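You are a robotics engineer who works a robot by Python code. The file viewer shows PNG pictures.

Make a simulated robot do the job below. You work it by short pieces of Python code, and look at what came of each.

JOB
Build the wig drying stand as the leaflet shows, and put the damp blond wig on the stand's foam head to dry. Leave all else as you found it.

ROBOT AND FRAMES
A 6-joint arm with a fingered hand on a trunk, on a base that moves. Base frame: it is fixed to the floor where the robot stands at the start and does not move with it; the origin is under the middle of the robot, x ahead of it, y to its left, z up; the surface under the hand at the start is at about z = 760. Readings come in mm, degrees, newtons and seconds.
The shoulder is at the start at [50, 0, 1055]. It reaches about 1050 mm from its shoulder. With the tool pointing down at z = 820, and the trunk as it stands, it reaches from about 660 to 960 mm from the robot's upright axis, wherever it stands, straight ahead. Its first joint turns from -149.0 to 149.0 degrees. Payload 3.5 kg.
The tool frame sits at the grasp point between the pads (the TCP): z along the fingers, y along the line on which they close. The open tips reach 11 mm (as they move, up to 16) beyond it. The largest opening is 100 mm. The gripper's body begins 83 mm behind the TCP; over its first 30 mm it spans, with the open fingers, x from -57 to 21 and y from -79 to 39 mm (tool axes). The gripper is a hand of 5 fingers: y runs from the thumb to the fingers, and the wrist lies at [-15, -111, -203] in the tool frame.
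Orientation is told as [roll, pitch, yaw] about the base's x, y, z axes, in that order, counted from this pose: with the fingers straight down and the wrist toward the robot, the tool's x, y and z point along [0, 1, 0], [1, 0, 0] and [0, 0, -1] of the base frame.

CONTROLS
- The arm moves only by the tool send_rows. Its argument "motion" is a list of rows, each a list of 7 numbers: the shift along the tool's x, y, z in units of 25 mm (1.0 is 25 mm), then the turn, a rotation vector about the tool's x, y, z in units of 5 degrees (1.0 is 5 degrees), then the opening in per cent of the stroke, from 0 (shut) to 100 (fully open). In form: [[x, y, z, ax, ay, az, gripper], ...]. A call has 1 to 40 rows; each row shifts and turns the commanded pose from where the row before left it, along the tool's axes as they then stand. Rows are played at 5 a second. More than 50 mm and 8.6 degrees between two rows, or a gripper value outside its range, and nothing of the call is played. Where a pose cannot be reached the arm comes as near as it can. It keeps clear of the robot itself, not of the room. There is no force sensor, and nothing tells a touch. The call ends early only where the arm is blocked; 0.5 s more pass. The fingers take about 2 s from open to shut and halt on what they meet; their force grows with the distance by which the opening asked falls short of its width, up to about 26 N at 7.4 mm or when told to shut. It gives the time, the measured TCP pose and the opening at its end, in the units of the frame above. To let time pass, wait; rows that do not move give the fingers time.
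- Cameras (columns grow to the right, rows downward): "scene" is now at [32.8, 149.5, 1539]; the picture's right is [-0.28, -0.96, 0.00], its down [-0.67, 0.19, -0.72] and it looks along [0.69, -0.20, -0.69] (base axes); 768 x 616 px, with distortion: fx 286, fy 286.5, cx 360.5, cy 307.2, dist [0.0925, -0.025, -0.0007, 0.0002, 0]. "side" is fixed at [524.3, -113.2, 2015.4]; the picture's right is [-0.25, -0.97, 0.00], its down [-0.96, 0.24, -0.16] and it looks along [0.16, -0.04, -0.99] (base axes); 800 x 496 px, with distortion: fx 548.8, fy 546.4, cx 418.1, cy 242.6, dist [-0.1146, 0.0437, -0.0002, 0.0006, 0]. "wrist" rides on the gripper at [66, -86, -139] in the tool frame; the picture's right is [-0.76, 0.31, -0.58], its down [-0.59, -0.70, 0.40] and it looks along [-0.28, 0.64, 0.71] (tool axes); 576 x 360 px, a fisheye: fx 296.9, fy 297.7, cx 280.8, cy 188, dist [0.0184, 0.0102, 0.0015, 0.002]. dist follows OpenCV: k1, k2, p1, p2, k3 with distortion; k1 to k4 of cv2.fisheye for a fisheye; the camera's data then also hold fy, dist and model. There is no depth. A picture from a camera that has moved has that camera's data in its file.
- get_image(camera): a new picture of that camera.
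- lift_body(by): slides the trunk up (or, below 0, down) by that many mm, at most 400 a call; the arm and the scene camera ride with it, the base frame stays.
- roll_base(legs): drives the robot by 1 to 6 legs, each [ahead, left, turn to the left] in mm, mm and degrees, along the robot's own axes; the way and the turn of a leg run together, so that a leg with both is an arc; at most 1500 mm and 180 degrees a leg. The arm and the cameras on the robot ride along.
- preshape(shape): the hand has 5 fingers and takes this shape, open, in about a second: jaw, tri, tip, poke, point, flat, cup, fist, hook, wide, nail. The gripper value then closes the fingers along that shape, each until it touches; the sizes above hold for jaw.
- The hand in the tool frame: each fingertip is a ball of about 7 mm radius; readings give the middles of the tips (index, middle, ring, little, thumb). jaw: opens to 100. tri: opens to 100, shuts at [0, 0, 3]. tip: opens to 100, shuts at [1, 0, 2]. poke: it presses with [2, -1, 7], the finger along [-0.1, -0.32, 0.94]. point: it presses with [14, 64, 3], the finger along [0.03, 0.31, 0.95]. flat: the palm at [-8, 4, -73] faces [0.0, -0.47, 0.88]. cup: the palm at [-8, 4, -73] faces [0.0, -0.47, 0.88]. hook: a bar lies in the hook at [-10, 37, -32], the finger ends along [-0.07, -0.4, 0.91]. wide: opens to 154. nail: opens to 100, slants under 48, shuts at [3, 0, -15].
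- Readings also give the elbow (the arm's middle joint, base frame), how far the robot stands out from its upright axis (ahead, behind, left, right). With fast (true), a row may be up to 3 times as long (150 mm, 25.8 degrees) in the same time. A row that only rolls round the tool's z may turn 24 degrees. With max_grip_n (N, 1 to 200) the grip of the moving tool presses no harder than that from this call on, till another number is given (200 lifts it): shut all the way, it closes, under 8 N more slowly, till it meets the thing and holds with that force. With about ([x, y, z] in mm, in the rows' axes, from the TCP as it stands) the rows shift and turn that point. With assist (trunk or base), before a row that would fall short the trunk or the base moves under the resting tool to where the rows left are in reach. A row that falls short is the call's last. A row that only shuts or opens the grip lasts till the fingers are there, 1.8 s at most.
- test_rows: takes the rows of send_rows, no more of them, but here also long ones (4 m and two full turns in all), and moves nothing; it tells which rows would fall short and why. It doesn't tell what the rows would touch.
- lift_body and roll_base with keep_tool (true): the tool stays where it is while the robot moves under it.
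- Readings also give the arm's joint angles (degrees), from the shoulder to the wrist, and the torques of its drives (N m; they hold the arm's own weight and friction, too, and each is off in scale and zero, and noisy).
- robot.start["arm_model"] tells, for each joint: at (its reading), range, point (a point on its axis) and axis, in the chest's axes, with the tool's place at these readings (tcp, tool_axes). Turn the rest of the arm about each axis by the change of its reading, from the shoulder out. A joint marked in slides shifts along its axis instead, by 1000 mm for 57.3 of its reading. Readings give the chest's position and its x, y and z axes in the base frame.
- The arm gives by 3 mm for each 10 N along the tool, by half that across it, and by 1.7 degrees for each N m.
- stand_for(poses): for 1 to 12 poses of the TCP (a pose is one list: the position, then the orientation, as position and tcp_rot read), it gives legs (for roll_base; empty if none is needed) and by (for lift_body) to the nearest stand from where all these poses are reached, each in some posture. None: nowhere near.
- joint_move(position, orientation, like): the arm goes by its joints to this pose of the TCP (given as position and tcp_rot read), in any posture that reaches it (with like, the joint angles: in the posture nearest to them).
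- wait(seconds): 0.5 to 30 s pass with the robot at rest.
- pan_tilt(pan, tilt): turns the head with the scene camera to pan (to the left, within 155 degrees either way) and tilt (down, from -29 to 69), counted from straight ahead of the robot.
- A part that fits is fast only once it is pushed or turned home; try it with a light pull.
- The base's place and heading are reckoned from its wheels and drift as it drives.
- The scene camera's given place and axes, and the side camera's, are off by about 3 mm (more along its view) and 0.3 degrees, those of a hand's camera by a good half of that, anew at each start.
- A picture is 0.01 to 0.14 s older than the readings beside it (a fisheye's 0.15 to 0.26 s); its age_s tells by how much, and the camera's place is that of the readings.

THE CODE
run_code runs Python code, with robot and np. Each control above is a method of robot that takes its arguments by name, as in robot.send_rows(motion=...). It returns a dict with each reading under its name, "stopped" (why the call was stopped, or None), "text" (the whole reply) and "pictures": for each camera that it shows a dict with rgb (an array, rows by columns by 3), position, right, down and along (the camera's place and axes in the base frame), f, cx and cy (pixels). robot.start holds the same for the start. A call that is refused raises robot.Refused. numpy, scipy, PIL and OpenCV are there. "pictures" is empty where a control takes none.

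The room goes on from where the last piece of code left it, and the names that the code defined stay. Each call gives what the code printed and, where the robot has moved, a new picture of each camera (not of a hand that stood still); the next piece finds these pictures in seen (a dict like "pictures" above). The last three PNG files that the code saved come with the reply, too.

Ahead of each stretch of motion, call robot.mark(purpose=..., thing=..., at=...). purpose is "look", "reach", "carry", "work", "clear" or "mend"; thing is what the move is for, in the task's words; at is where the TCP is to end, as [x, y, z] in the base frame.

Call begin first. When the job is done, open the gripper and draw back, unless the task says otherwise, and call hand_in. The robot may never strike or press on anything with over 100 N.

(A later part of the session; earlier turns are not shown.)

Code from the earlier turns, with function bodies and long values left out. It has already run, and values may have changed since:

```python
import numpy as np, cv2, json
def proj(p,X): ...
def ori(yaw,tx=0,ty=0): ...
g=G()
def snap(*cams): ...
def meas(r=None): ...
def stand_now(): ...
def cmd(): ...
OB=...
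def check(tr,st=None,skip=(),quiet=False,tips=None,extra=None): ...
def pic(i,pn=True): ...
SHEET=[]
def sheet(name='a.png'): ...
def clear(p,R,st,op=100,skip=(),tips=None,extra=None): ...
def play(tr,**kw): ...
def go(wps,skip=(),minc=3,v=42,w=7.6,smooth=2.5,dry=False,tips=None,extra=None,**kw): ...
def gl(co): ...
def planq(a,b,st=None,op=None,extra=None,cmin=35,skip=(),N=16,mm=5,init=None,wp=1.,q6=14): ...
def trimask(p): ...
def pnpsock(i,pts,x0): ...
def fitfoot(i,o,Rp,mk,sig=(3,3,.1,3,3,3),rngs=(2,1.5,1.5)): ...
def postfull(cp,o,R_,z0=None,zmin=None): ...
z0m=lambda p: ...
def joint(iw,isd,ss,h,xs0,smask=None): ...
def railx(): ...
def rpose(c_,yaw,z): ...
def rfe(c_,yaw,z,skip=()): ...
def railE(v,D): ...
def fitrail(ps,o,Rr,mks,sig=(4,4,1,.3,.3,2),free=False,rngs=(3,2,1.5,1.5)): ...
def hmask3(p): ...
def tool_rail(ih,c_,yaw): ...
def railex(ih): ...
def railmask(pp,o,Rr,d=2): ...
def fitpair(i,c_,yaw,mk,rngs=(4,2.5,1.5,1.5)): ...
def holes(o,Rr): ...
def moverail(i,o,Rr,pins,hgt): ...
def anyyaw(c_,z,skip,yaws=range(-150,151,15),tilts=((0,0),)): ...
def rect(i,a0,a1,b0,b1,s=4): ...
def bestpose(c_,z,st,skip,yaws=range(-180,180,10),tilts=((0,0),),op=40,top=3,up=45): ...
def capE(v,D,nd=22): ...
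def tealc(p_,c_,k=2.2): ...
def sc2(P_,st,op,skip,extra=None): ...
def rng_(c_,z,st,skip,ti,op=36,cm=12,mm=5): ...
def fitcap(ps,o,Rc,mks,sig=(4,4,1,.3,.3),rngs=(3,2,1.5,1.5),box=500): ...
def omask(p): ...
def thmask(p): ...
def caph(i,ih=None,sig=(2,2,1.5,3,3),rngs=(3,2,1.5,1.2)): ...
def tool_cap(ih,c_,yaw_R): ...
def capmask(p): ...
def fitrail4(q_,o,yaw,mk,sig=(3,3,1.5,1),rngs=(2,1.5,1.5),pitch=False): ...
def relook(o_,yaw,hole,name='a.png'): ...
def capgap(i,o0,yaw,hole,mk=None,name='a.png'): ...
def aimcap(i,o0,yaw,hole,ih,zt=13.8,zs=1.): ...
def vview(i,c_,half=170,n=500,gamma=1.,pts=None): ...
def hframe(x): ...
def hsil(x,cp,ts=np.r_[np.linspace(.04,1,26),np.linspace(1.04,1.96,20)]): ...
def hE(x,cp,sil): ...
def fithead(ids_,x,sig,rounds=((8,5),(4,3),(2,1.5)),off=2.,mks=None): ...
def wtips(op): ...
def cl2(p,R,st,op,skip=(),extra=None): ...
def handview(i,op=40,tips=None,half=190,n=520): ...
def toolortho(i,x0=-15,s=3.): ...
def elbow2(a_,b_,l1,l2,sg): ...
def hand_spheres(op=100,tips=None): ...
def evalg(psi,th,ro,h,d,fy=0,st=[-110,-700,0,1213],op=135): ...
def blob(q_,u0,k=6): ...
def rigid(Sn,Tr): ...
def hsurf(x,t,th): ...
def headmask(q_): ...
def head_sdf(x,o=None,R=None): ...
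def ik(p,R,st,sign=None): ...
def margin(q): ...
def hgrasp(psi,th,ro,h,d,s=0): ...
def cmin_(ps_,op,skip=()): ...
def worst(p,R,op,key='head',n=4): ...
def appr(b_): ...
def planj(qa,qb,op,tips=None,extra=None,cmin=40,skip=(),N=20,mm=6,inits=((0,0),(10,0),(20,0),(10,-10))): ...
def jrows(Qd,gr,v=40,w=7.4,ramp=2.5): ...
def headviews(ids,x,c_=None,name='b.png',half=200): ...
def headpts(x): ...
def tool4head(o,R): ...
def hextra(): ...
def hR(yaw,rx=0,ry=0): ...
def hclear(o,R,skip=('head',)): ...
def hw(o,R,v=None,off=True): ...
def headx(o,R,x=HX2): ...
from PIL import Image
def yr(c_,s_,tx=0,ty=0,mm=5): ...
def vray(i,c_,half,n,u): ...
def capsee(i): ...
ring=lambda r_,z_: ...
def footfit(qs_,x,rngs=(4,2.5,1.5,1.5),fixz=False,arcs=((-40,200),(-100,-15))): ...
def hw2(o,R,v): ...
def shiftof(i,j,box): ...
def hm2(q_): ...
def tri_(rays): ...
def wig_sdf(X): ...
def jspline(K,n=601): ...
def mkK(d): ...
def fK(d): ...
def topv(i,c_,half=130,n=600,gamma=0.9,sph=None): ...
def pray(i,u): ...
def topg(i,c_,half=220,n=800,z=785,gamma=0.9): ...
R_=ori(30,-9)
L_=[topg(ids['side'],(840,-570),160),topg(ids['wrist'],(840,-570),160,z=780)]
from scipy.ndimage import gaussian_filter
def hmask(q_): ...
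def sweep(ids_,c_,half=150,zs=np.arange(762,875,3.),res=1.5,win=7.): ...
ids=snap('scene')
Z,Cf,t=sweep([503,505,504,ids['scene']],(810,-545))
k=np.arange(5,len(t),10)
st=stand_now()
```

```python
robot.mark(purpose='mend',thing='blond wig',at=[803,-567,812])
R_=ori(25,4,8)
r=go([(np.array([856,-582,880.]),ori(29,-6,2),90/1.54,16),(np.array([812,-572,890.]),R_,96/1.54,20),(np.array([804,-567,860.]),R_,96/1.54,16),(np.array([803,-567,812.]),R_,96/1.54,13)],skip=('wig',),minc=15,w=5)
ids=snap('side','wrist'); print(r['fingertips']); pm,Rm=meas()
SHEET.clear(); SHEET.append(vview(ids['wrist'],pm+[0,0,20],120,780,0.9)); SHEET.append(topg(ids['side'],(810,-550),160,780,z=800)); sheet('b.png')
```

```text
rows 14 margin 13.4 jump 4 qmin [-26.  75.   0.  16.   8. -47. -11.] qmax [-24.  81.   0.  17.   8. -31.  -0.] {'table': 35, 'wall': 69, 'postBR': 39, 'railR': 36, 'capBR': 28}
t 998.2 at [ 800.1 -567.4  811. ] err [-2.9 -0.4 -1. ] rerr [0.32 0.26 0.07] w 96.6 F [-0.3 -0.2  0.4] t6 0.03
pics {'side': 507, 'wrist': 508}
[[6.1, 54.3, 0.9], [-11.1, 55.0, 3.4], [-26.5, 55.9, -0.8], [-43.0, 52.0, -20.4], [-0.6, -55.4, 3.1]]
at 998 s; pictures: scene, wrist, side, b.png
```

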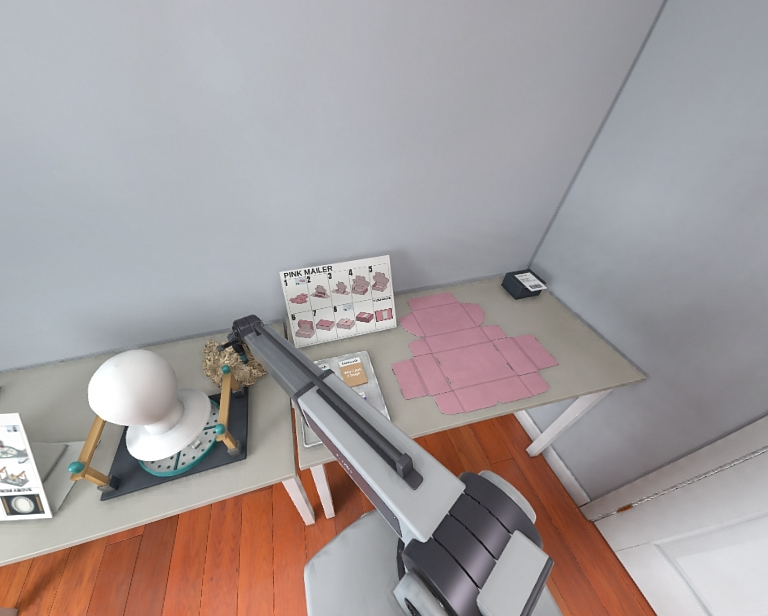

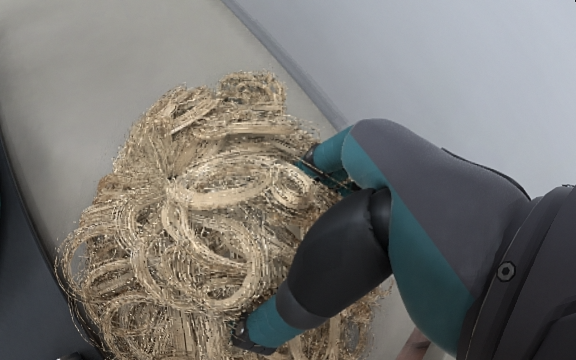

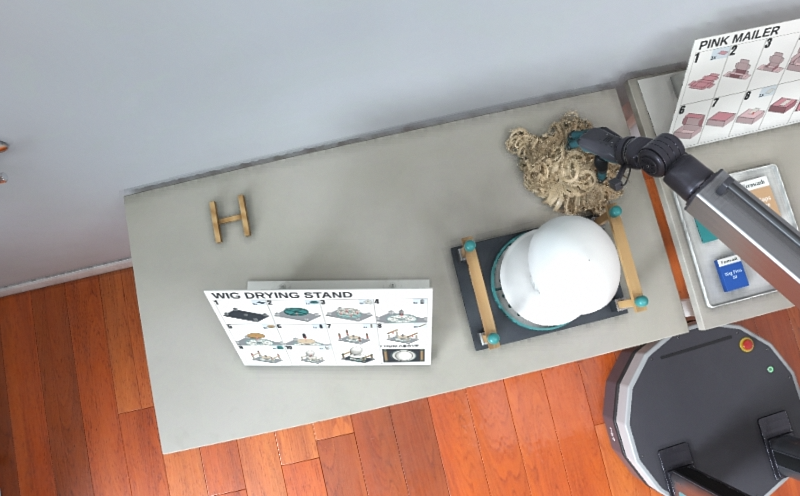

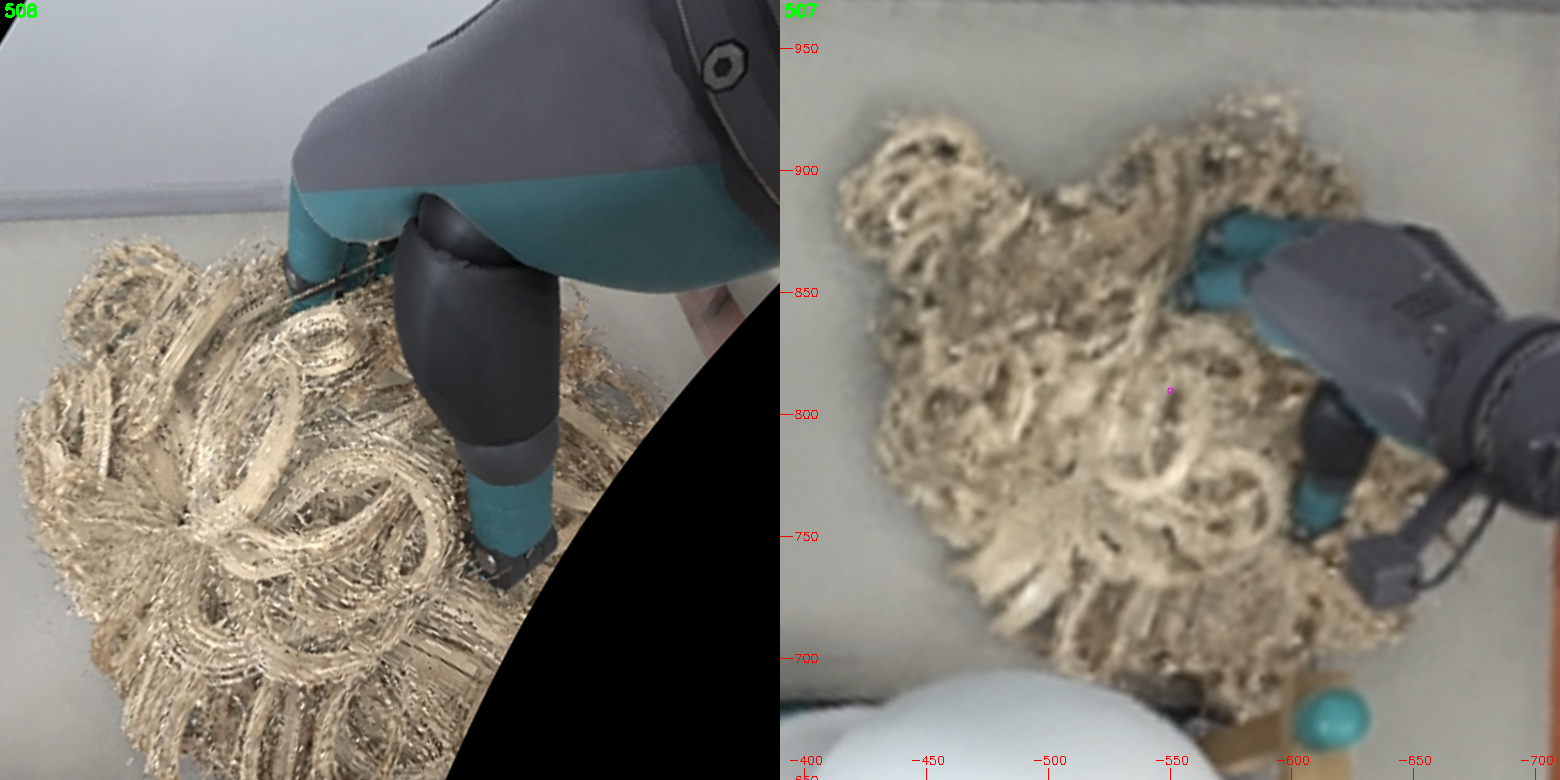

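```python
robot.mark(purpose='mend',thing='blond wig',at=[803,-567,788])
pc,Rc=cmd(); op=96/1.54
tr=[(pc+[1,0,-dz],Rc,gr) for dz,gr in ((5,op),(13,op),(21,op),(24,op),(24,0),(24,0),(24,0),(24,0),(24,0),(24,0),(24,0),(24,0),(24,0),(24,0))]
m_,cl_,j_=check(tr,skip=('wig',)); assert min(cl_.values())>5
r=play(tr); print(r['fingertips'])
if r['gripper_width']>8: r=robot.wait(seconds=2.5); g.last=r; print(r['time_s'],r['gripper_width'],r['fingertips'])
ids=snap('side','wrist'); pm,Rm=meas()
SHEET.clear(); SHEET.append(vview(ids['wrist'],pm+[0,0,20],120,780,0.9)); SHEET.append(topg(ids['side'],(810,-550),160,780,z=800)); sheet('b.png')
```

```text
rows 14 margin 11.6 jump 1 qmin [-26.  74.   0.  17.   9. -42.  -1.] qmax [-26.  75.   0.  17.   9. -41.  -1.] {'table': 11, 'postBR': 30, 'railR': 20, 'capBR': 23}
t 1001.7 at [ 802.4 -565.7  788.9] err [-1.6  1.3  0.9] rerr [0.32 0.26 0.07] w 67.0 F [0.5 0.3 0.6] t6 0.01
[[6.1, 57.6, -1.7], [-11.3, 29.4, 3.9], [-28.7, 27.6, 1.2], [-42.1, 29.9, -11.6], [0.3, -36.9, 3.0]]
1004.6 16.6 [[5.4, 31.4, 3.4], [-15.5, 11.7, 8.1], [-27.8, 16.1, 0.3], [-43.5, 17.5, -10.9], [5.0, -1.7, -1.8]]
pics {'side': 509, 'wrist': 510}
at 1005 s; pictures: scene, wrist, side, b.png
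```

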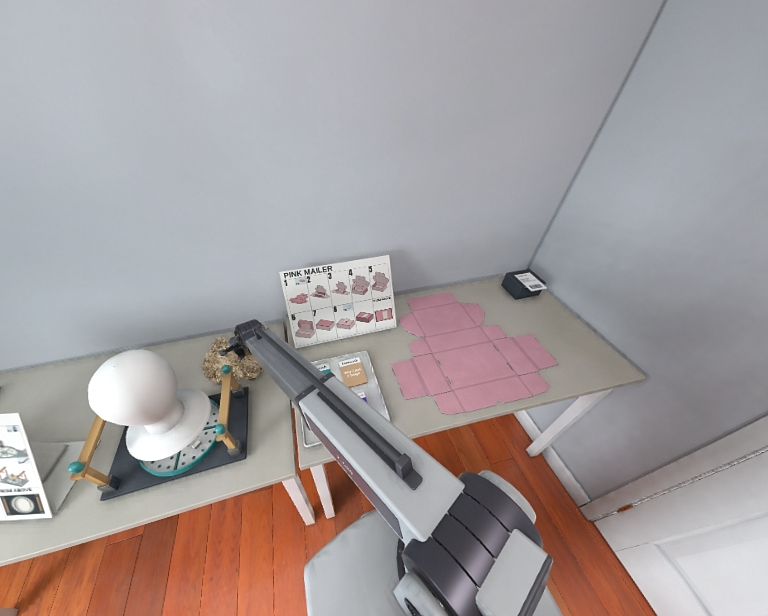

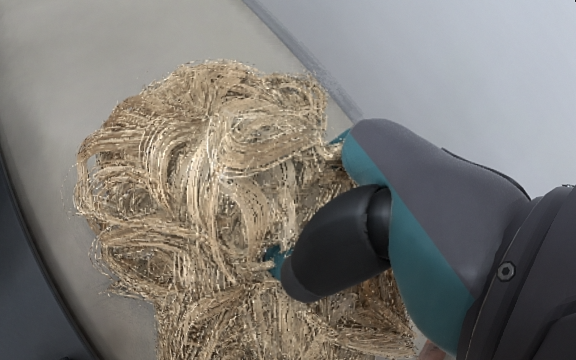

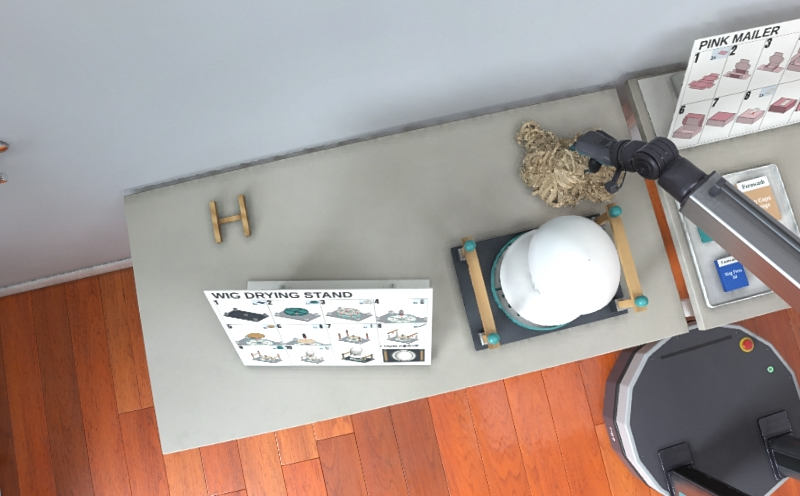

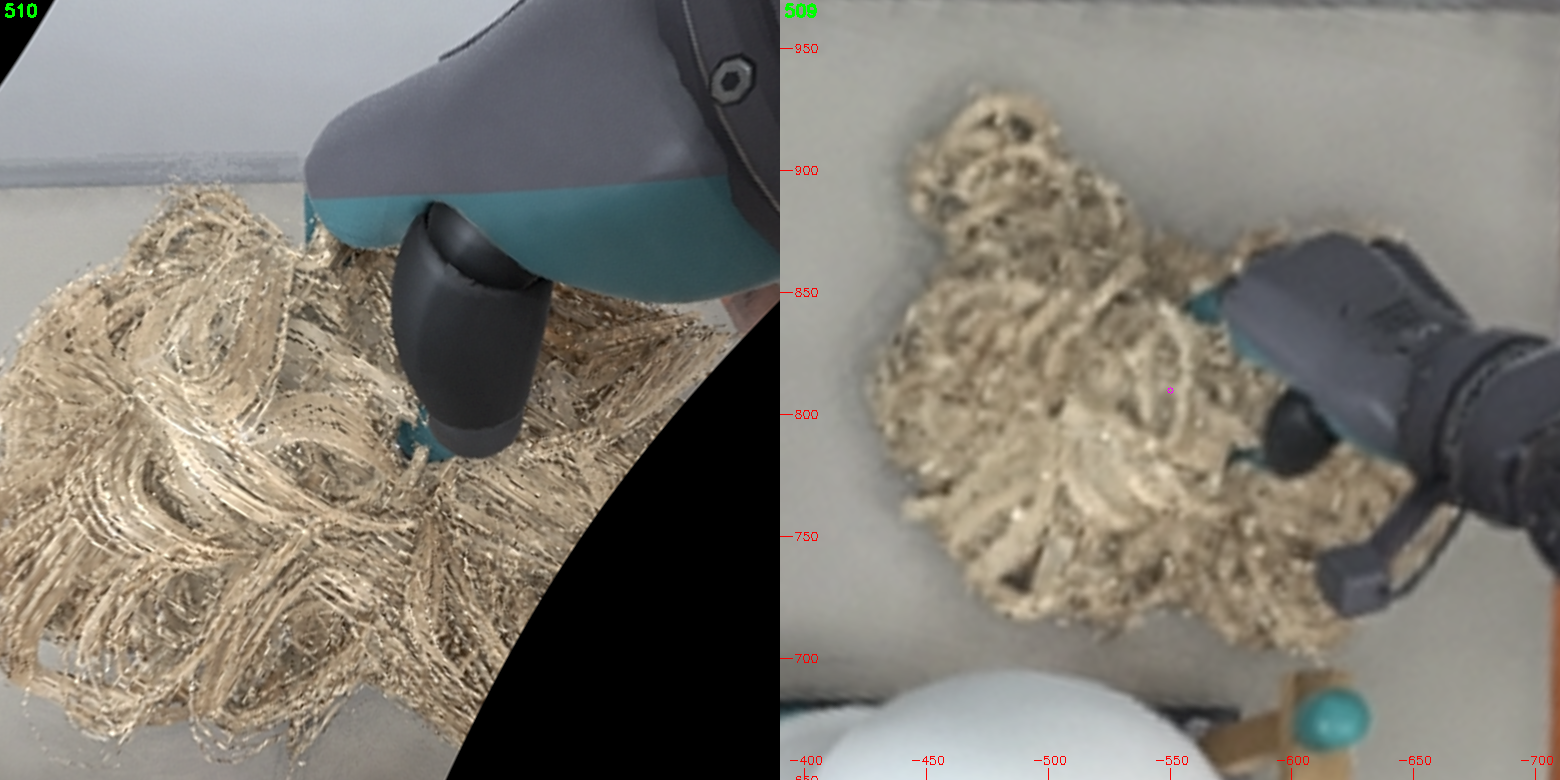

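```python
robot.mark(purpose='carry',thing='blond wig',at=[600,-408,1170])
r=go([(np.array([806,-568,830.]),R_,0,8),(np.array([808,-568,900.]),ori(25,3,6),0,15)],skip=('wig',))
print(r['fingertips'],r['gripper_width'])
tp=np.array(r['fingertips'])
if tp[0,1]-tp[4,1]>12:
    r=go([(np.array([808,-566,1090.]),ori(28,0,0),0,24)],skip=('wig',)); print(r['fingertips'])
ids=snap('side','scene','wrist'); pm,Rm=meas()
SHEET.clear(); SHEET.append(vview(ids['side'],pm-[0,0,80],200,780,0.9)); SHEET.append(vview(ids['scene'],pm-[0,0,80],200,780,0.9)); sheet('b.png')
```

```text
rows 14 margin 11.7 jump 1 qmin [-26.  74.   0.  16.   5. -48.  -1.] qmax [-25.  82.   0.  17.   9. -41.   1.] {'table': 16, 'postBR': 30, 'railR': 21, 'capBR': 23}
t 1007.8 at [ 807.4 -568.3  901.7] err [-0.6 -0.3  1.7] rerr [ 0.18  0.08 -0.11] w 16.7 F [ 0.1 -0.1 -1.5] t6 0.05
[[5.1, 29.4, 5.6], [-15.5, 11.7, 8.1], [-27.7, 13.9, 1.6], [-42.6, 16.2, -10.4], [6.4, -1.6, -1.4]] 16.7
rows 12 margin 20.0 jump 2 qmin [-27.  82.   0.  15.   0. -59.  -0.] qmax [-26.  96.   0.  16.   5. -48.   1.] {}
t 1011.1 at [ 805.9 -566.1 1089.8] err [-2.1 -0.1 -0.2] rerr [ 0.35  0.19 -0.1 ] w 16.7 F [-0.3 -0.2 -0.9] t6 0.05
[[5.4, 31.1, 4.6], [-15.5, 11.7, 8.1], [-27.7, 13.9, 1.6], [-42.6, 16.2, -10.4], [6.4, -1.6, -1.4]]
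pics {'side': 511, 'scene': 512, 'wrist': 513}
at 1013 s; pictures: scene, wrist, side, b.png
```

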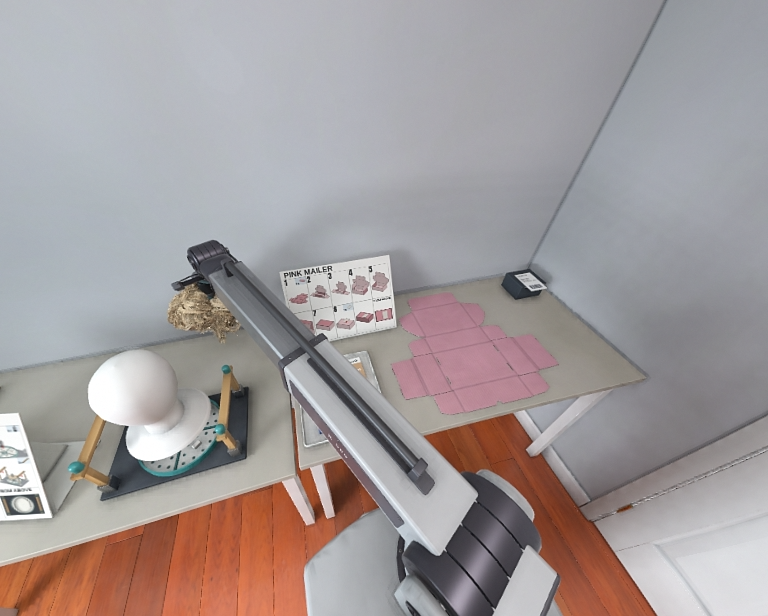

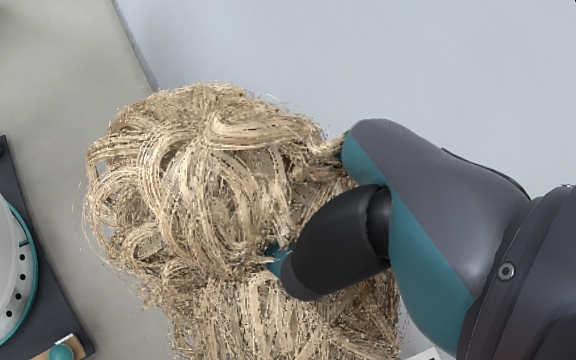

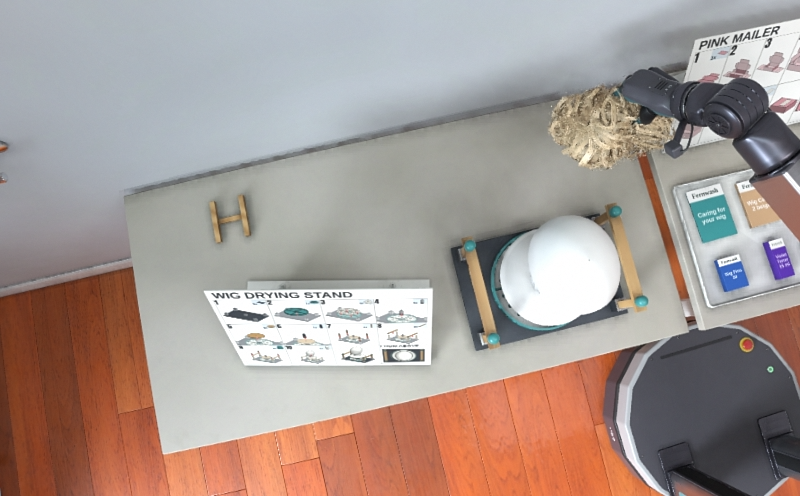

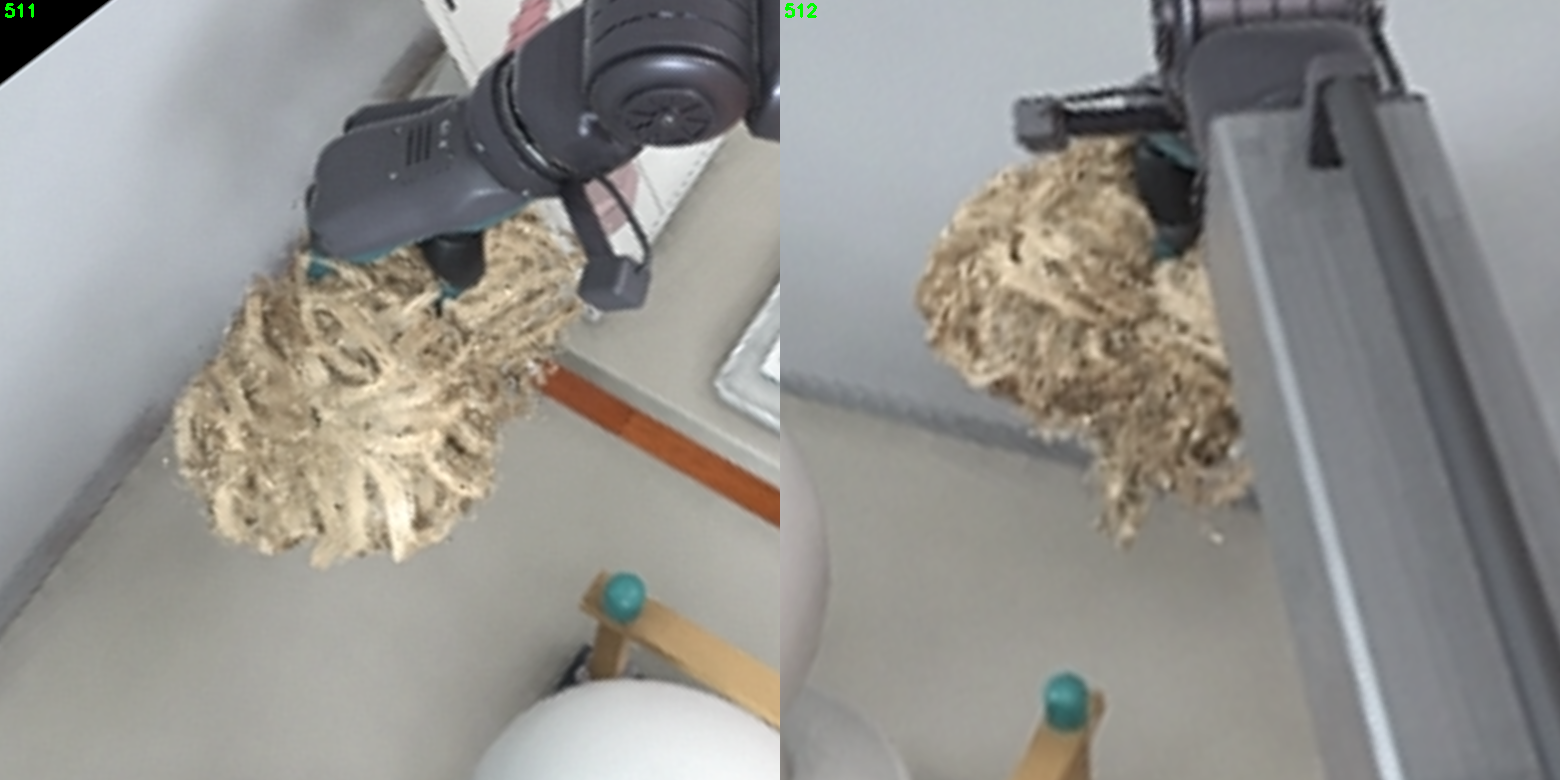

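```python
c_=pm-[0,0,80]
Xw,e=tri_([vray(511,c_,200,780,(325,432)),vray(512,c_,200,780,(235,247))]); print('whorl',Xw,e,Rm.T@(Xw-pm))
Xc,e=tri_([vray(511,c_,200,780,(335,420)),vray(512,c_,200,780,(262,285))]); print('centre',Xc,e,Rm.T@(Xc-pm))
n_=(Xw-Xc); print(n_/np.linalg.norm(n_),np.linalg.norm(n_))
lobe_t=Rm.T@(Xc-pm); wh_t=Rm.T@(Xw-pm)
st=stand_now()
for yaw in (20,28,36):
  for tx in (0,-6):
    for ty in (35,45):
        R=ori(yaw,tx,ty); p=np.array([838,-535,835.])-R@lobe_t; cl=clear(p,R,st,100,('wig',)); q=ik(p,R,st)[0]
        print(yaw,tx,ty,p.round(),q.round(),'m',round(margin(q)),{k:round(v) for k,v in cl.items() if v<60},'whorl',(p+R@wh_t).round())
```

```text
whorl [ 794.31 -491.65 1092.67] [2.4, 2.4] [71.22 24.6  -2.38]
centre [ 797.73 -505.94 1072.23] [5.0, 5.0] [56.84 20.94 17.97]
[-0.14  0.57  0.81] 25.180406660195278
20 0 35 [ 838. -596.  817.] [-17.  72.   0.  17.  47. -41. -19.] m 10 {'table': 33, 'leaflet2': 24} whorl [ 841. -534.  860.]
20 0 45 [ 836. -592.  808.] [-15.  70.   0.  18.  61. -44. -25.] m 6 {'table': 20, 'leaflet2': 8} whorl [ 843. -538.  860.]
20 -6 35 [ 840. -595.  815.] [-17.  71.   0.  17.  55. -37. -28.] m 13 {'table': 37, 'leaflet2': 26} whorl [ 839. -535.  860.]
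20 -6 45 [ 839. -591.  805.] [-15.  69.   0.  18.  68. -41. -35.] m 7 {'table': 24, 'leaflet2': 9} whorl [ 840. -539.  860.]
28 0 35 [ 846. -595.  817.] [-16.  73.   0.  19.  50. -48. -26.] m 1 {'table': 33, 'leaflet2': 13} whorl [ 841. -533.  860.]
28 0 45 [ 844. -592.  808.] [-14.  71.   0.  20.  61. -52. -30.] m -4 {'table': 20, 'leaflet2': -4} whorl [ 843. -537.  860.]
28 -6 35 [ 848. -594.  815.] [-15.  72.   0.  18.  57. -45. -35.] m 4 {'table': 37, 'leaflet2': 9} whorl [ 839. -534.  860.]
28 -6 45 [ 847. -590.  805.] [-14.  70.   0.  19.  68. -50. -38.] m -3 {'table': 24, 'leaflet2': -3} whorl [ 841. -538.  860.]
36 0 35 [ 854. -593.  817.] [-15.  73.   0.  21.  51. -55. -32.] m -9 {'table': 33, 'leaflet2': -4} whorl [ 841. -533.  860.]
36 0 45 [ 852. -590.  808.] [-13.  71.   0.  22.  60. -59. -34.] m -15 {'table': 20, 'leaflet2': -21} whorl [ 843. -536.  860.]
36 -6 35 [ 856. -592.  815.] [-14.  72.   0.  20.  58. -52. -40.] m -6 {'table': 37, 'leaflet2': -5} whorl [ 839. -534.  860.]
36 -6 45 [ 855. -588.  805.] [-13.  70.   0.  21.  66. -57. -41.] m -13 {'table': 24, 'leaflet2': -22} whorl [ 841. -538.  860.]
at 1013 s; pictures: none, as the robot has not moved
```

```python
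st=stand_now()
for wx,wy in ((780,-475),(790,-485)):
 for yaw in (5,12):
  for tx in (0,6):
    for ty in (0,10):
        R=ori(yaw,tx,ty); p=np.array([wx,wy,0.])-R@wh_t; p[2]=825
        cl=[clear(p+[0,0,dz],R,st,100,('wig',)) for dz in (0,40,80,130)]; cl={k:min(c_[k] for c_ in cl) for k in cl[0]}
        print((wx,wy),yaw,tx,ty,p.round(),'m',round(margin(ik(p,R,st)[0])),{k:round(v) for k,v in cl.items() if v<50})
```

```text
(780, -475) 5 0 0 [ 762. -548.  825.] m 25 {'head': 25, 'sockets': 21, 'postBR': 9, 'railR': 6, 'capBR': -2}
(780, -475) 5 0 10 [ 762. -547.  825.] m 30 {'head': 45, 'sockets': 21, 'postBR': 13, 'railR': 5, 'capBR': 3}
(780, -475) 5 6 0 [ 762. -548.  825.] m 20 {'table': 47, 'head': 35, 'sockets': 22, 'postBR': 23, 'railR': 18, 'capBR': 13}
(780, -475) 5 6 10 [ 760. -547.  825.] m 25 {'table': 45, 'sockets': 22, 'postBR': 25, 'railR': 16, 'capBR': 16}
(780, -475) 12 0 0 [ 771. -550.  825.] m 25 {'head': 36, 'sockets': 29, 'postBR': 20, 'railR': 13, 'capBR': 8}
(780, -475) 12 0 10 [ 770. -548.  825.] m 28 {'sockets': 29, 'postBR': 28, 'railR': 18, 'capBR': 19}
(780, -475) 12 6 0 [ 771. -550.  825.] m 19 {'table': 47, 'head': 44, 'sockets': 31, 'postBR': 34, 'railR': 27, 'capBR': 23}
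(780, -475) 12 6 10 [ 769. -549.  825.] m 23 {'table': 45, 'sockets': 29, 'postBR': 36, 'railR': 26, 'capBR': 30}
(790, -485) 5 0 0 [ 772. -558.  825.] m 25 {'head': 39, 'sockets': 29, 'postBR': 19, 'railR': 12, 'capBR': 6}
(790, -485) 5 0 10 [ 772. -557.  825.] m 29 {'sockets': 29, 'postBR': 26, 'railR': 15, 'capBR': 15}
(790, -485) 5 6 0 [ 772. -558.  825.] m 19 {'table': 47, 'head': 49, 'sockets': 31, 'postBR': 33, 'railR': 26, 'capBR': 22}
(790, -485) 5 6 10 [ 770. -557.  825.] m 24 {'table': 45, 'sockets': 29, 'postBR': 36, 'railR': 26, 'capBR': 28}
(790, -485) 12 0 0 [ 781. -560.  825.] m 24 {'sockets': 40, 'postBR': 30, 'railR': 22, 'capBR': 19}
(790, -485) 12 0 10 [ 780. -558.  825.] m 27 {'sockets': 39, 'postBR': 33, 'railR': 29, 'capBR': 19}
(790, -485) 12 6 0 [ 781. -560.  825.] m 18 {'table': 47, 'head': 47, 'sockets': 41, 'postBR': 44, 'railR': 35, 'capBR': 33}
(790, -485) 12 6 10 [ 779. -559.  825.] m 21 {'table': 45, 'sockets': 39, 'postBR': 46, 'railR': 36, 'capBR': 34}
at 1013 s; pictures: none, as the robot has not moved
```

```python
robot.mark(purpose='mend',thing='blond wig',at=[777,-555,820])
R_=ori(10,6,8)
r=go([(np.array([822,-622,960.]),ori(14,4,5),0,26),(np.array([812,-610,895.]),R_,0,20),(np.array([778,-556,822.]),R_,0,16)],skip=('wig',),minc=15)
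pc,Rc=cmd()
tr=[(pc+[dx,-dx,dz],Rc,84/1.54) for dx,dz in ((0,0),(0,0),(0,0),(0,0),(0,3),(1,10),(2,22),(5,38),(10,56),(18,72),(28,84),(38,90),(44,92),(44,92))]
m_,cl_,j_=check(tr,skip=('wig',)); assert min(cl_.values())>15
r=play(tr); print(r['fingertips'])
ids=snap('side','scene','wrist'); pm,Rm=meas()
L_=[topg(ids['side'],(820,-550),190),topg(ids['wrist'],(820,-550),190)]
Image.fromarray(np.hstack(L_)).save('b.png')
```

```text
rows 19 margin 20.6 jump 2 qmin [-29.  76.   0.  15.  -6. -59.   0.] qmax [-24.  96.   0.  15.   0. -44.  26.] {'table': 48, 'head': 58, 'postBR': 45, 'railR': 34, 'capBR': 35}
t 1016.7 at [ 777.3 -554.7  822.3] err [-0.7  1.3  0.3] rerr [-0.06 -0.21  0.11] w 16.6 F [-0.7 -0.9  0.3] t6 0.12
rows 14 margin 19.9 jump 1 qmin [-29.  76.   0.  15.  -6. -51.  19.] qmax [-25.  83.   0.  16.  -2. -44.  26.] {'table': 43, 'head': 58, 'sockets': 44, 'postBR': 45, 'railR': 34, 'capBR': 35}
t 1020.5 at [ 819.4 -599.3  913.3] err [-2.6  0.7 -0.7] rerr [ 0.06  0.21 -0.01] w 83.7 F [-0.4 -0.2  0.3] t6 0.04
[[5.6, 49.5, 2.0], [-11.3, 49.4, 4.2], [-27.6, 49.9, -0.1], [-43.2, 47.3, -18.5], [0.0, -49.8, 2.0]]
pics {'side': 514, 'scene': 515, 'wrist': 516}
at 1021 s; pictures: scene, wrist, side, b.png
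```

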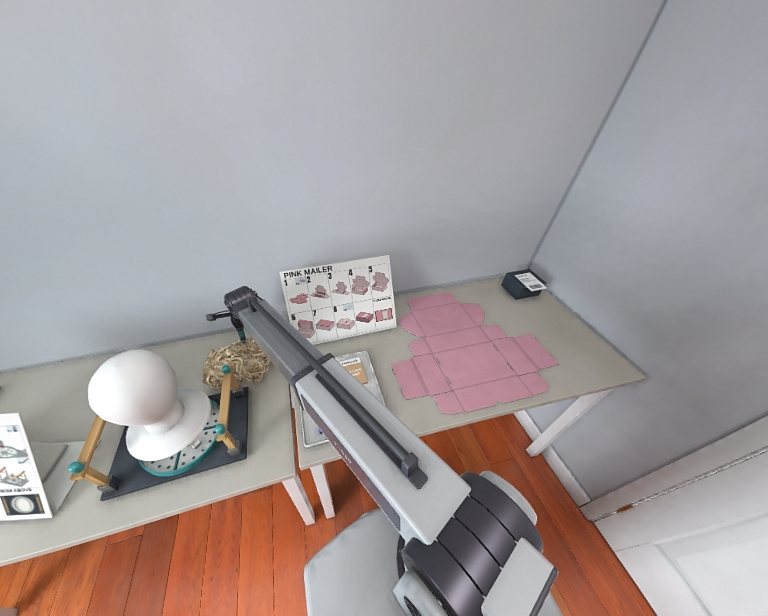

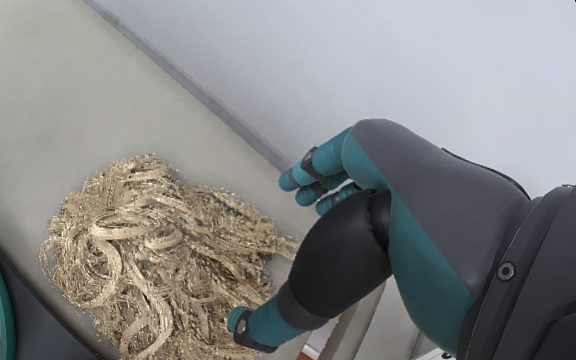

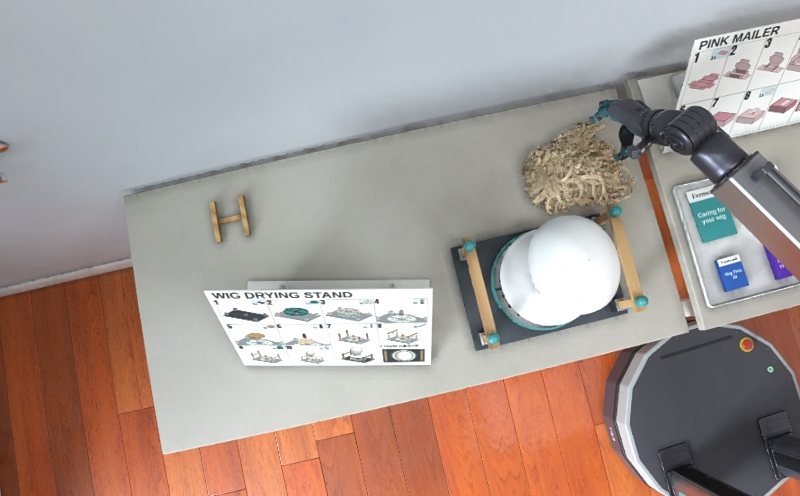

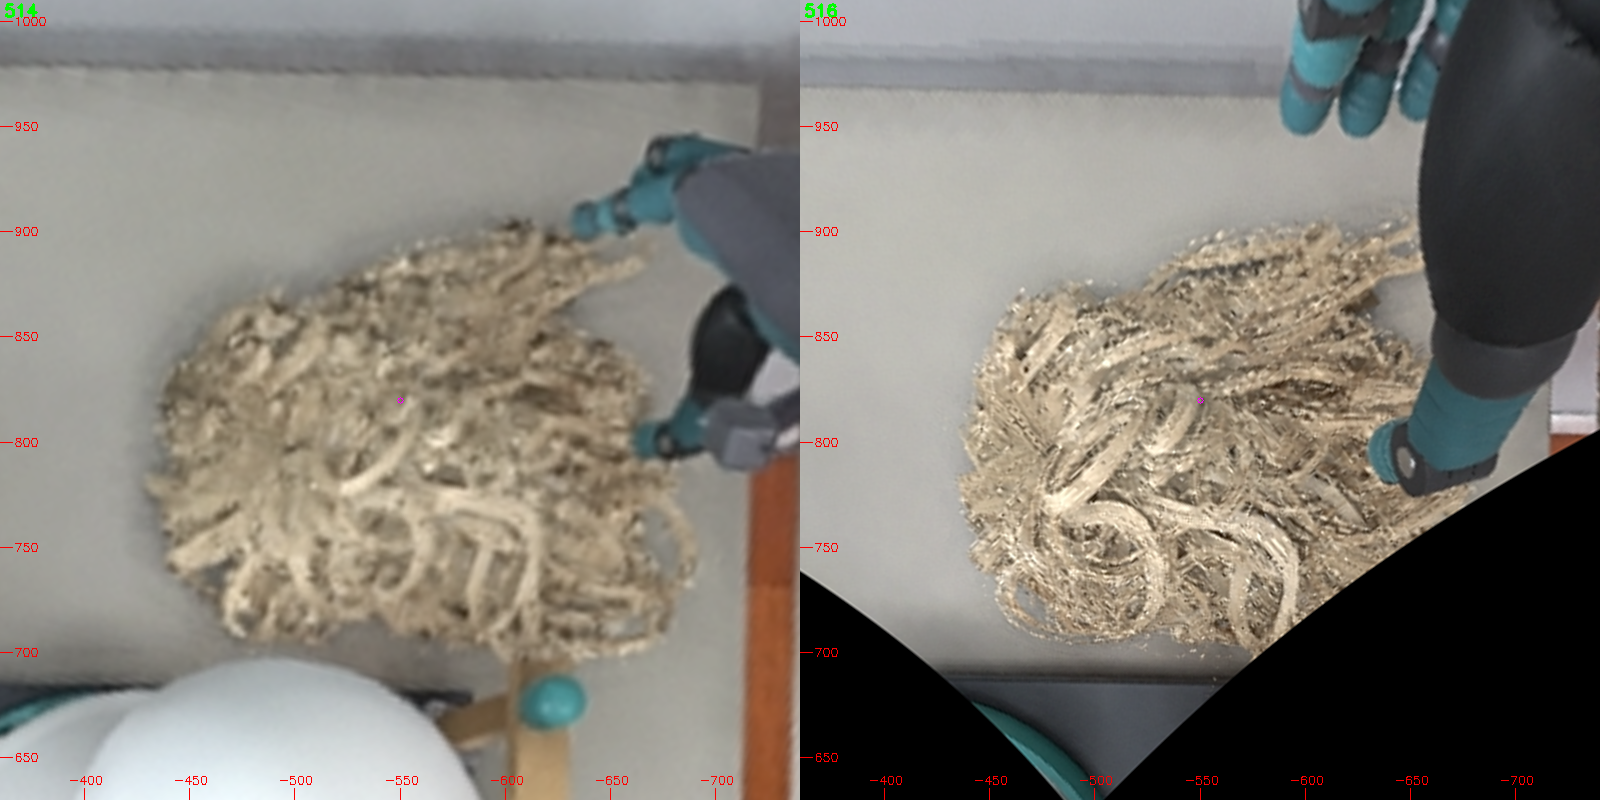

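```python
def zmap(ids_,c_,half=180,step=10,thr=0.3,zs=np.arange(762,885,3.)):
    Z,Cf,t=sweep(ids_,c_,half,zs=zs); k=np.arange(5,len(t),step); print('      '+' '.join('%4d'%(c_[1]+t[j]) for j in k))
    for i in k: print('%5d '%(c_[0]+t[i])+' '.join('%4d'%Z[i,j] if Cf[i,j]>thr else '   .' for j in k))
zmap([4,5,6,7],(620,-560))
print()
zmap([514,515,516],(800,-555),half=135,thr=0.18)
```

```text
-387 -402 -417 -432 -447 -462 -477 -492 -508 -523 -538 -553 -568 -583 -598 -613 -628 -643 -658 -673 -688 -703 -718 -733
  792    .    .    .    .    .    .    .    .    .    .    .  777  789  762  762    .    .    .    .    .    .    .  780  765
  777    .    .    .    .    .  771  762    .    .    .    .  807  810  780  777    .    .    .  768    .    .  807  774  768
  762    .    .  762    .  789  786  777    .    .    .  813  825  822  798    .  792  786    .  768  768    .  807  777    .
  747    .    .  786  789  795  792  789    .    .  780  840  834  822  807  807  801  798  762  768  762  762    .  762    .
  732    .    .  798  795  795  795  792  792  795  786  837  768  816  816  813  804  801    .  783  795  786  768  765    .
  717    .  783  798  795  795  798  801  762  807  831  834  837  867    .    .  774  864  789  786  777  792  783  777    .
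  702    .  825  798  798  798  804  804  810  813  834  840  870  855  765    .  789  786  795  810  762  762  789    .    .
  687  792  804  804  804  804  810  807  819  840  846  849  861  864  882  798  789  780  855    .  780  801  789    .    .
  671  798  804  801  807  807  810  810  825  849  858  861  864  870  870  867  792  783  792  783  786    .    .    .    .
  656  801  795  804  807  807  810  813  834  852  858  864  867  873  873  867  867  870  762  813  798  786  762  762    .
  641  795  795  798  804  798  801  771  840  855  858  870  810  870  867  864  864  870  762    .  840  822  813    .    .
  626  798  795  798  801  801  801  810  837  855  864  867  867  867  864  861  858  768  813  765  801  795    .    .    .
  611  804  801  801  804  804  801  813  837  861  864  867  870  867  864  858  864    .  774  765  801    .    .    .  780
  596  804  801  804  804  804  801  816  822  849  861  864  867  867  867  864  867  879  876  876  867  825    .    .  783
  581  873  807  804  801  801  804  813  816  846  861  861  867  867  864  864  870  867  843  876  783    .  813  768  762
  566    .    .    .  852  798  804  813  813  771  819  852  855  867  861  858  858  855  858  762    .    .  798  777    .
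  551    .    .  798  801  804  804  801  801  810  816  837  858  876  864  861  858  861  792  828    .  813  792    .    .
  536    .    .  798  801  801  798  798  798  804  804  843  837  840  843  858  852  867  828  828  774  789    .    .    .
  521    .    .  795  795  798  795  798  798  804  801  798  840  837  762  858  768  828  828  831  780    .    .    .    .
  506    .    .    .  792    .  864  807  801  798  792  849  816  813    .  834  810  807  801    .    .    .    .  762    .
  491    .    .    .    .    .    .    .  843  798    .    .    .    .    .    .  768    .    .    .    .    .  786  762  783
  476    .    .    .    .    .    .    .    .    .    .    .    .    .    .    .    .  795    .    .    .    .  789  762  783
  461    .    .    .    .    .    .    .    .    .    .    .    .    .    .    .    .    .    .    .    .  819  789  762  780
  446    .    .    .    .    .    .    .    .    .    .    .    .    .    .    .    .    .    .    .    .    .  786  762  780

      -427 -442 -457 -472 -487 -502 -518 -533 -548 -563 -578 -593 -608 -623 -638 -653 -668 -683
  927    .    .    .    .    .    .    .    .    .    .    .    .    .    .    .    .    .    .
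  912    .    .    .    .    .    .    .    .    .    .    .    .    .    .    .    .    .    .
  897    .    .    .    .    .    .    .    .    .    .    .  768  768  786    .    .    .    .
  882    .    .    .    .  762    .    .  801  801  804  804    .  795  795  795  792    .    .
  867    .    .  762    .  774  780  789  786  801  801  789  762  801  801  804    .    .    .
  852    .    .  774  789  795  774  783  786  768  765  819  813  807  795  792    .    .    .
  836    .    .  780  825  828  828  798  846  822  831  828  816  813  795  795    .    .    .
  821    .  774  822  825  828  831  846  846  825  831  837  816  795  792  795  762    .    .
  806    .  777  807  822  825  831  846  807  810  852  852  819  849  786  786  762    .    .
  791    .  792  810  831  768  834  789  867  861  858  876  870  849  843    .    .    .    .
  776    .  774  810  843  771  861  858  855  855  852  864  846  846  825  822  819  795  762
  761    .  798  810  822  819  855  855  852  852  852  852  798  879  825  843  837  774    .
  746    .  762  816  822  822  849  849  849  852  846  852  852  870  831  825  846  822    .
  731    .    .  810  813  816  810  777  783  840  840  846  852  843  840    .  804  804    .
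  716    .    .  807  810  813  813  840  840  816  822  849  849  882  822  801  822  795    .
  701    .    .    .  831  876  816  849  852  819  819  870  834  825  822  825  819    .    .
  686    .    .    .    .  879    .    .    .    .    .  834  828  870  825    .    .    .    .
  671    .    .    .    .    .    .    .    .    .  882  837    .    .    .    .    .    .    .
at 1021 s; pictures: none, as the robot has not moved
```

```python
st=stand_now()
for yaw in (60,75,90,105):
  for tx in (-30,-40,-50):
    for ty in (-15,0,15):
        R=ori(yaw,tx,ty); p=np.array([772,-625,828.]); out=[]
        for pp in (p,p-R[:,2]*25-np.array([np.cos(np.radians(yaw)),np.sin(np.radians(yaw)),0])*60):
            q=ik(pp,R,st)[0]; cl=clear(pp,R,st,80,('wig',)); out.append((round(margin(q)),min(cl,key=cl.get),round(min(cl.values()))))
        if min(o[0] for o in out)>3: print(yaw,tx,ty,ik(p,R,st)[0].round(),out)
```

```text
60 -30 -15 [ -19.   66.    0.   11.   89.  -26. -114.] [(28, 'table', 33), (28, 'table2', 45)]
60 -30 0 [-15.  68.   0.  12.  80. -41. -98.] [(30, 'table', 33), (30, 'table2', 44)]
60 -30 15 [-12.  68.   0.  15.  78. -56. -88.] [(24, 'table', 33), (29, 'table2', 42)]
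60 -40 -15 [ -17.   63.    0.   11.  113.  -32. -135.] [(25, 'table', 27), (24, 'table2', 39)]
60 -40 0 [ -14.   65.    0.   13.   97.  -45. -113.] [(27, 'table', 27), (26, 'table2', 38)]
60 -40 15 [ -11.   65.    0.   15.   91.  -58. -100.] [(23, 'table', 27), (27, 'table2', 36)]
60 -50 -15 [ -17.   60.    0.   11.  128.  -41. -147.] [(22, 'boxes2', 0), (20, 'boxes2', 15)]
60 -50 0 [ -13.   61.    0.   13.  111.  -51. -125.] [(23, 'boxes2', 1), (23, 'boxes2', 18)]
60 -50 15 [ -10.   63.    0.   16.  102.  -63. -110.] [(20, 'boxes2', 15), (24, 'boxes2', 13)]
75 -30 -15 [ -15.   67.    0.   12.   82.  -43. -115.] [(29, 'table', 33), (30, 'table2', 39)]
75 -30 0 [ -13.   69.    0.   15.   76.  -57. -101.] [(25, 'table', 33), (32, 'table2', 39)]
75 -30 15 [-11.  70.   0.  18.  74. -70. -91.] [(9, 'leaflet2', 22), (16, 'leaflet2', 33)]
75 -40 -15 [ -13.   64.    0.   13.   97.  -48. -126.] [(26, 'table', 27), (26, 'table2', 32)]
75 -40 0 [ -11.   66.    0.   15.   88.  -61. -110.] [(23, 'table', 27), (29, 'table2', 31)]
75 -40 15 [-10.  67.   0.  18.  84. -73. -99.] [(6, 'leaflet2', 17), (16, 'table2', 30)]
75 -50 -15 [ -13.   61.    0.   13.  110.  -54. -134.] [(23, 'boxes2', 0), (23, 'boxes2', 7)]
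75 -50 0 [ -10.   63.    0.   16.   99.  -66. -118.] [(19, 'table', 21), (25, 'boxes2', 22)]
90 -30 -15 [ -12.   69.    0.   15.   77.  -59. -117.] [(25, 'table', 33), (32, 'table2', 37)]
90 -30 0 [ -11.   70.    0.   17.   71.  -72. -104.] [(9, 'leaflet2', 30), (15, 'leaflet2', 35)]
90 -40 -15 [ -11.   66.    0.   15.   88.  -64. -123.] [(22, 'table', 27), (29, 'table2', 30)]
90 -40 0 [ -10.   68.    0.   18.   82.  -75. -110.] [(6, 'leaflet2', 22), (12, 'table2', 30)]
90 -50 -15 [ -10.   63.    0.   16.   99.  -69. -128.] [(17, 'boxes2', 10), (24, 'boxes2', 7)]
105 -30 -15 [ -11.   70.    0.   17.   72.  -74. -120.] [(9, 'table', 33), (11, 'leaflet2', 26)]
105 -40 -15 [ -10.   68.    0.   18.   82.  -79. -122.] [(5, 'leaflet2', 22), (6, 'leaflet2', 18)]
at 1021 s; pictures: none, as the robot has not moved
```

```python
OB['wig']=lambda X: np.minimum(np.linalg.norm(X-np.array([775,-562,772.]),axis=1)-98,np.maximum(np.hypot((X[:,0]-800)/105,(X[:,1]+570)/130)*105-105,X[:,2]-805))
RG=ori(85,-38,-8); pG=np.array([772,-700,872.]); pc,Rc=cmd()
path=planq((pc,Rc),(pG,RG),op=84,cmin=30,N=12,init=(0,0))
tr=go([(p,R,84/1.54) for p,R in path],dry=True)
for p,R,_ in tr[::2]: print(p.round(),ik(p,R,st)[0].round(),{k:round(v) for k,v in clear(p,R,st,84).items() if v<45})
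```

```text
planq cost 0.1 viol 0.0 [ 1.  3.  1.  1.  1.  0. -0.  0.  0. -0.  0.  0.  0.  0. -0.  0.  0.  0.]
rows 16 margin 20.1 jump 11 qmin [ -24.   70.    0.   14.   -0.  -69. -113.] qmax [ -5.  83.   0.  16.  82. -51.  17.] {'table2': 53, 'leaflet2': 37, 'wig': 26}
[ 821. -602.  913.] [-24.  83.   0.  16.  -0. -51.  17.] {}
[ 811. -617.  905.] [-21.  82.   0.  15.  11. -53.  -1.] {}
[ 800. -634.  897.] [-18.  81.   0.  15.  26. -55. -24.] {'wig': 35}
[ 790. -651.  889.] [-14.  79.   0.  15.  40. -58. -46.] {'leaflet2': 44, 'wig': 30}
[ 783. -667.  883.] [-11.  77.   0.  15.  54. -61. -67.] {'wig': 33}
[ 778. -681.  878.] [ -8.  74.   0.  14.  66. -64. -87.] {'leaflet2': 40, 'wig': 41}
[ 773. -694.  873.] [  -6.   71.    0.   14.   77.  -68. -105.] {'wig': 30}
[ 772. -700.  872.] [  -5.   70.    0.   14.   82.  -69. -113.] {'wig': 26}
at 1021 s; pictures: none, as the robot has not moved
```

```python
robot.mark(purpose='mend',thing='blond wig',at=[772,-625,828])
r=go([(p,R,84/1.54) for p,R in path],minc=15)
ids=snap('side','scene','wrist'); pm,Rm=meas()
SHEET.clear(); SHEET.append(vview(ids['wrist'],[775,-610,815],150,900,0.8)); SHEET.append(topg(ids['side'],(790,-580),170,900,z=820)); sheet('b.png'); print(pic(ids['wrist'])['position'])
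```

```text
rows 16 margin 20.1 jump 11 qmin [ -24.   70.    0.   14.   -0.  -69. -113.] qmax [ -5.  83.   0.  16.  82. -51.  17.] {'table2': 53, 'leaflet2': 37, 'wig': 26}
t 1023.8 at [ 770.2 -700.2  870.5] err [-1.8 -0.2 -1.5] rerr [ 0.01  0.08 -0.04] w 83.7 F [-0.2 -0.2 -0.2] t6 0.0
pics {'side': 517, 'scene': 518, 'wrist': 519}
[ 673.68 -841.88  919.56]
at 1024 s; pictures: scene, wrist, side, b.png
```

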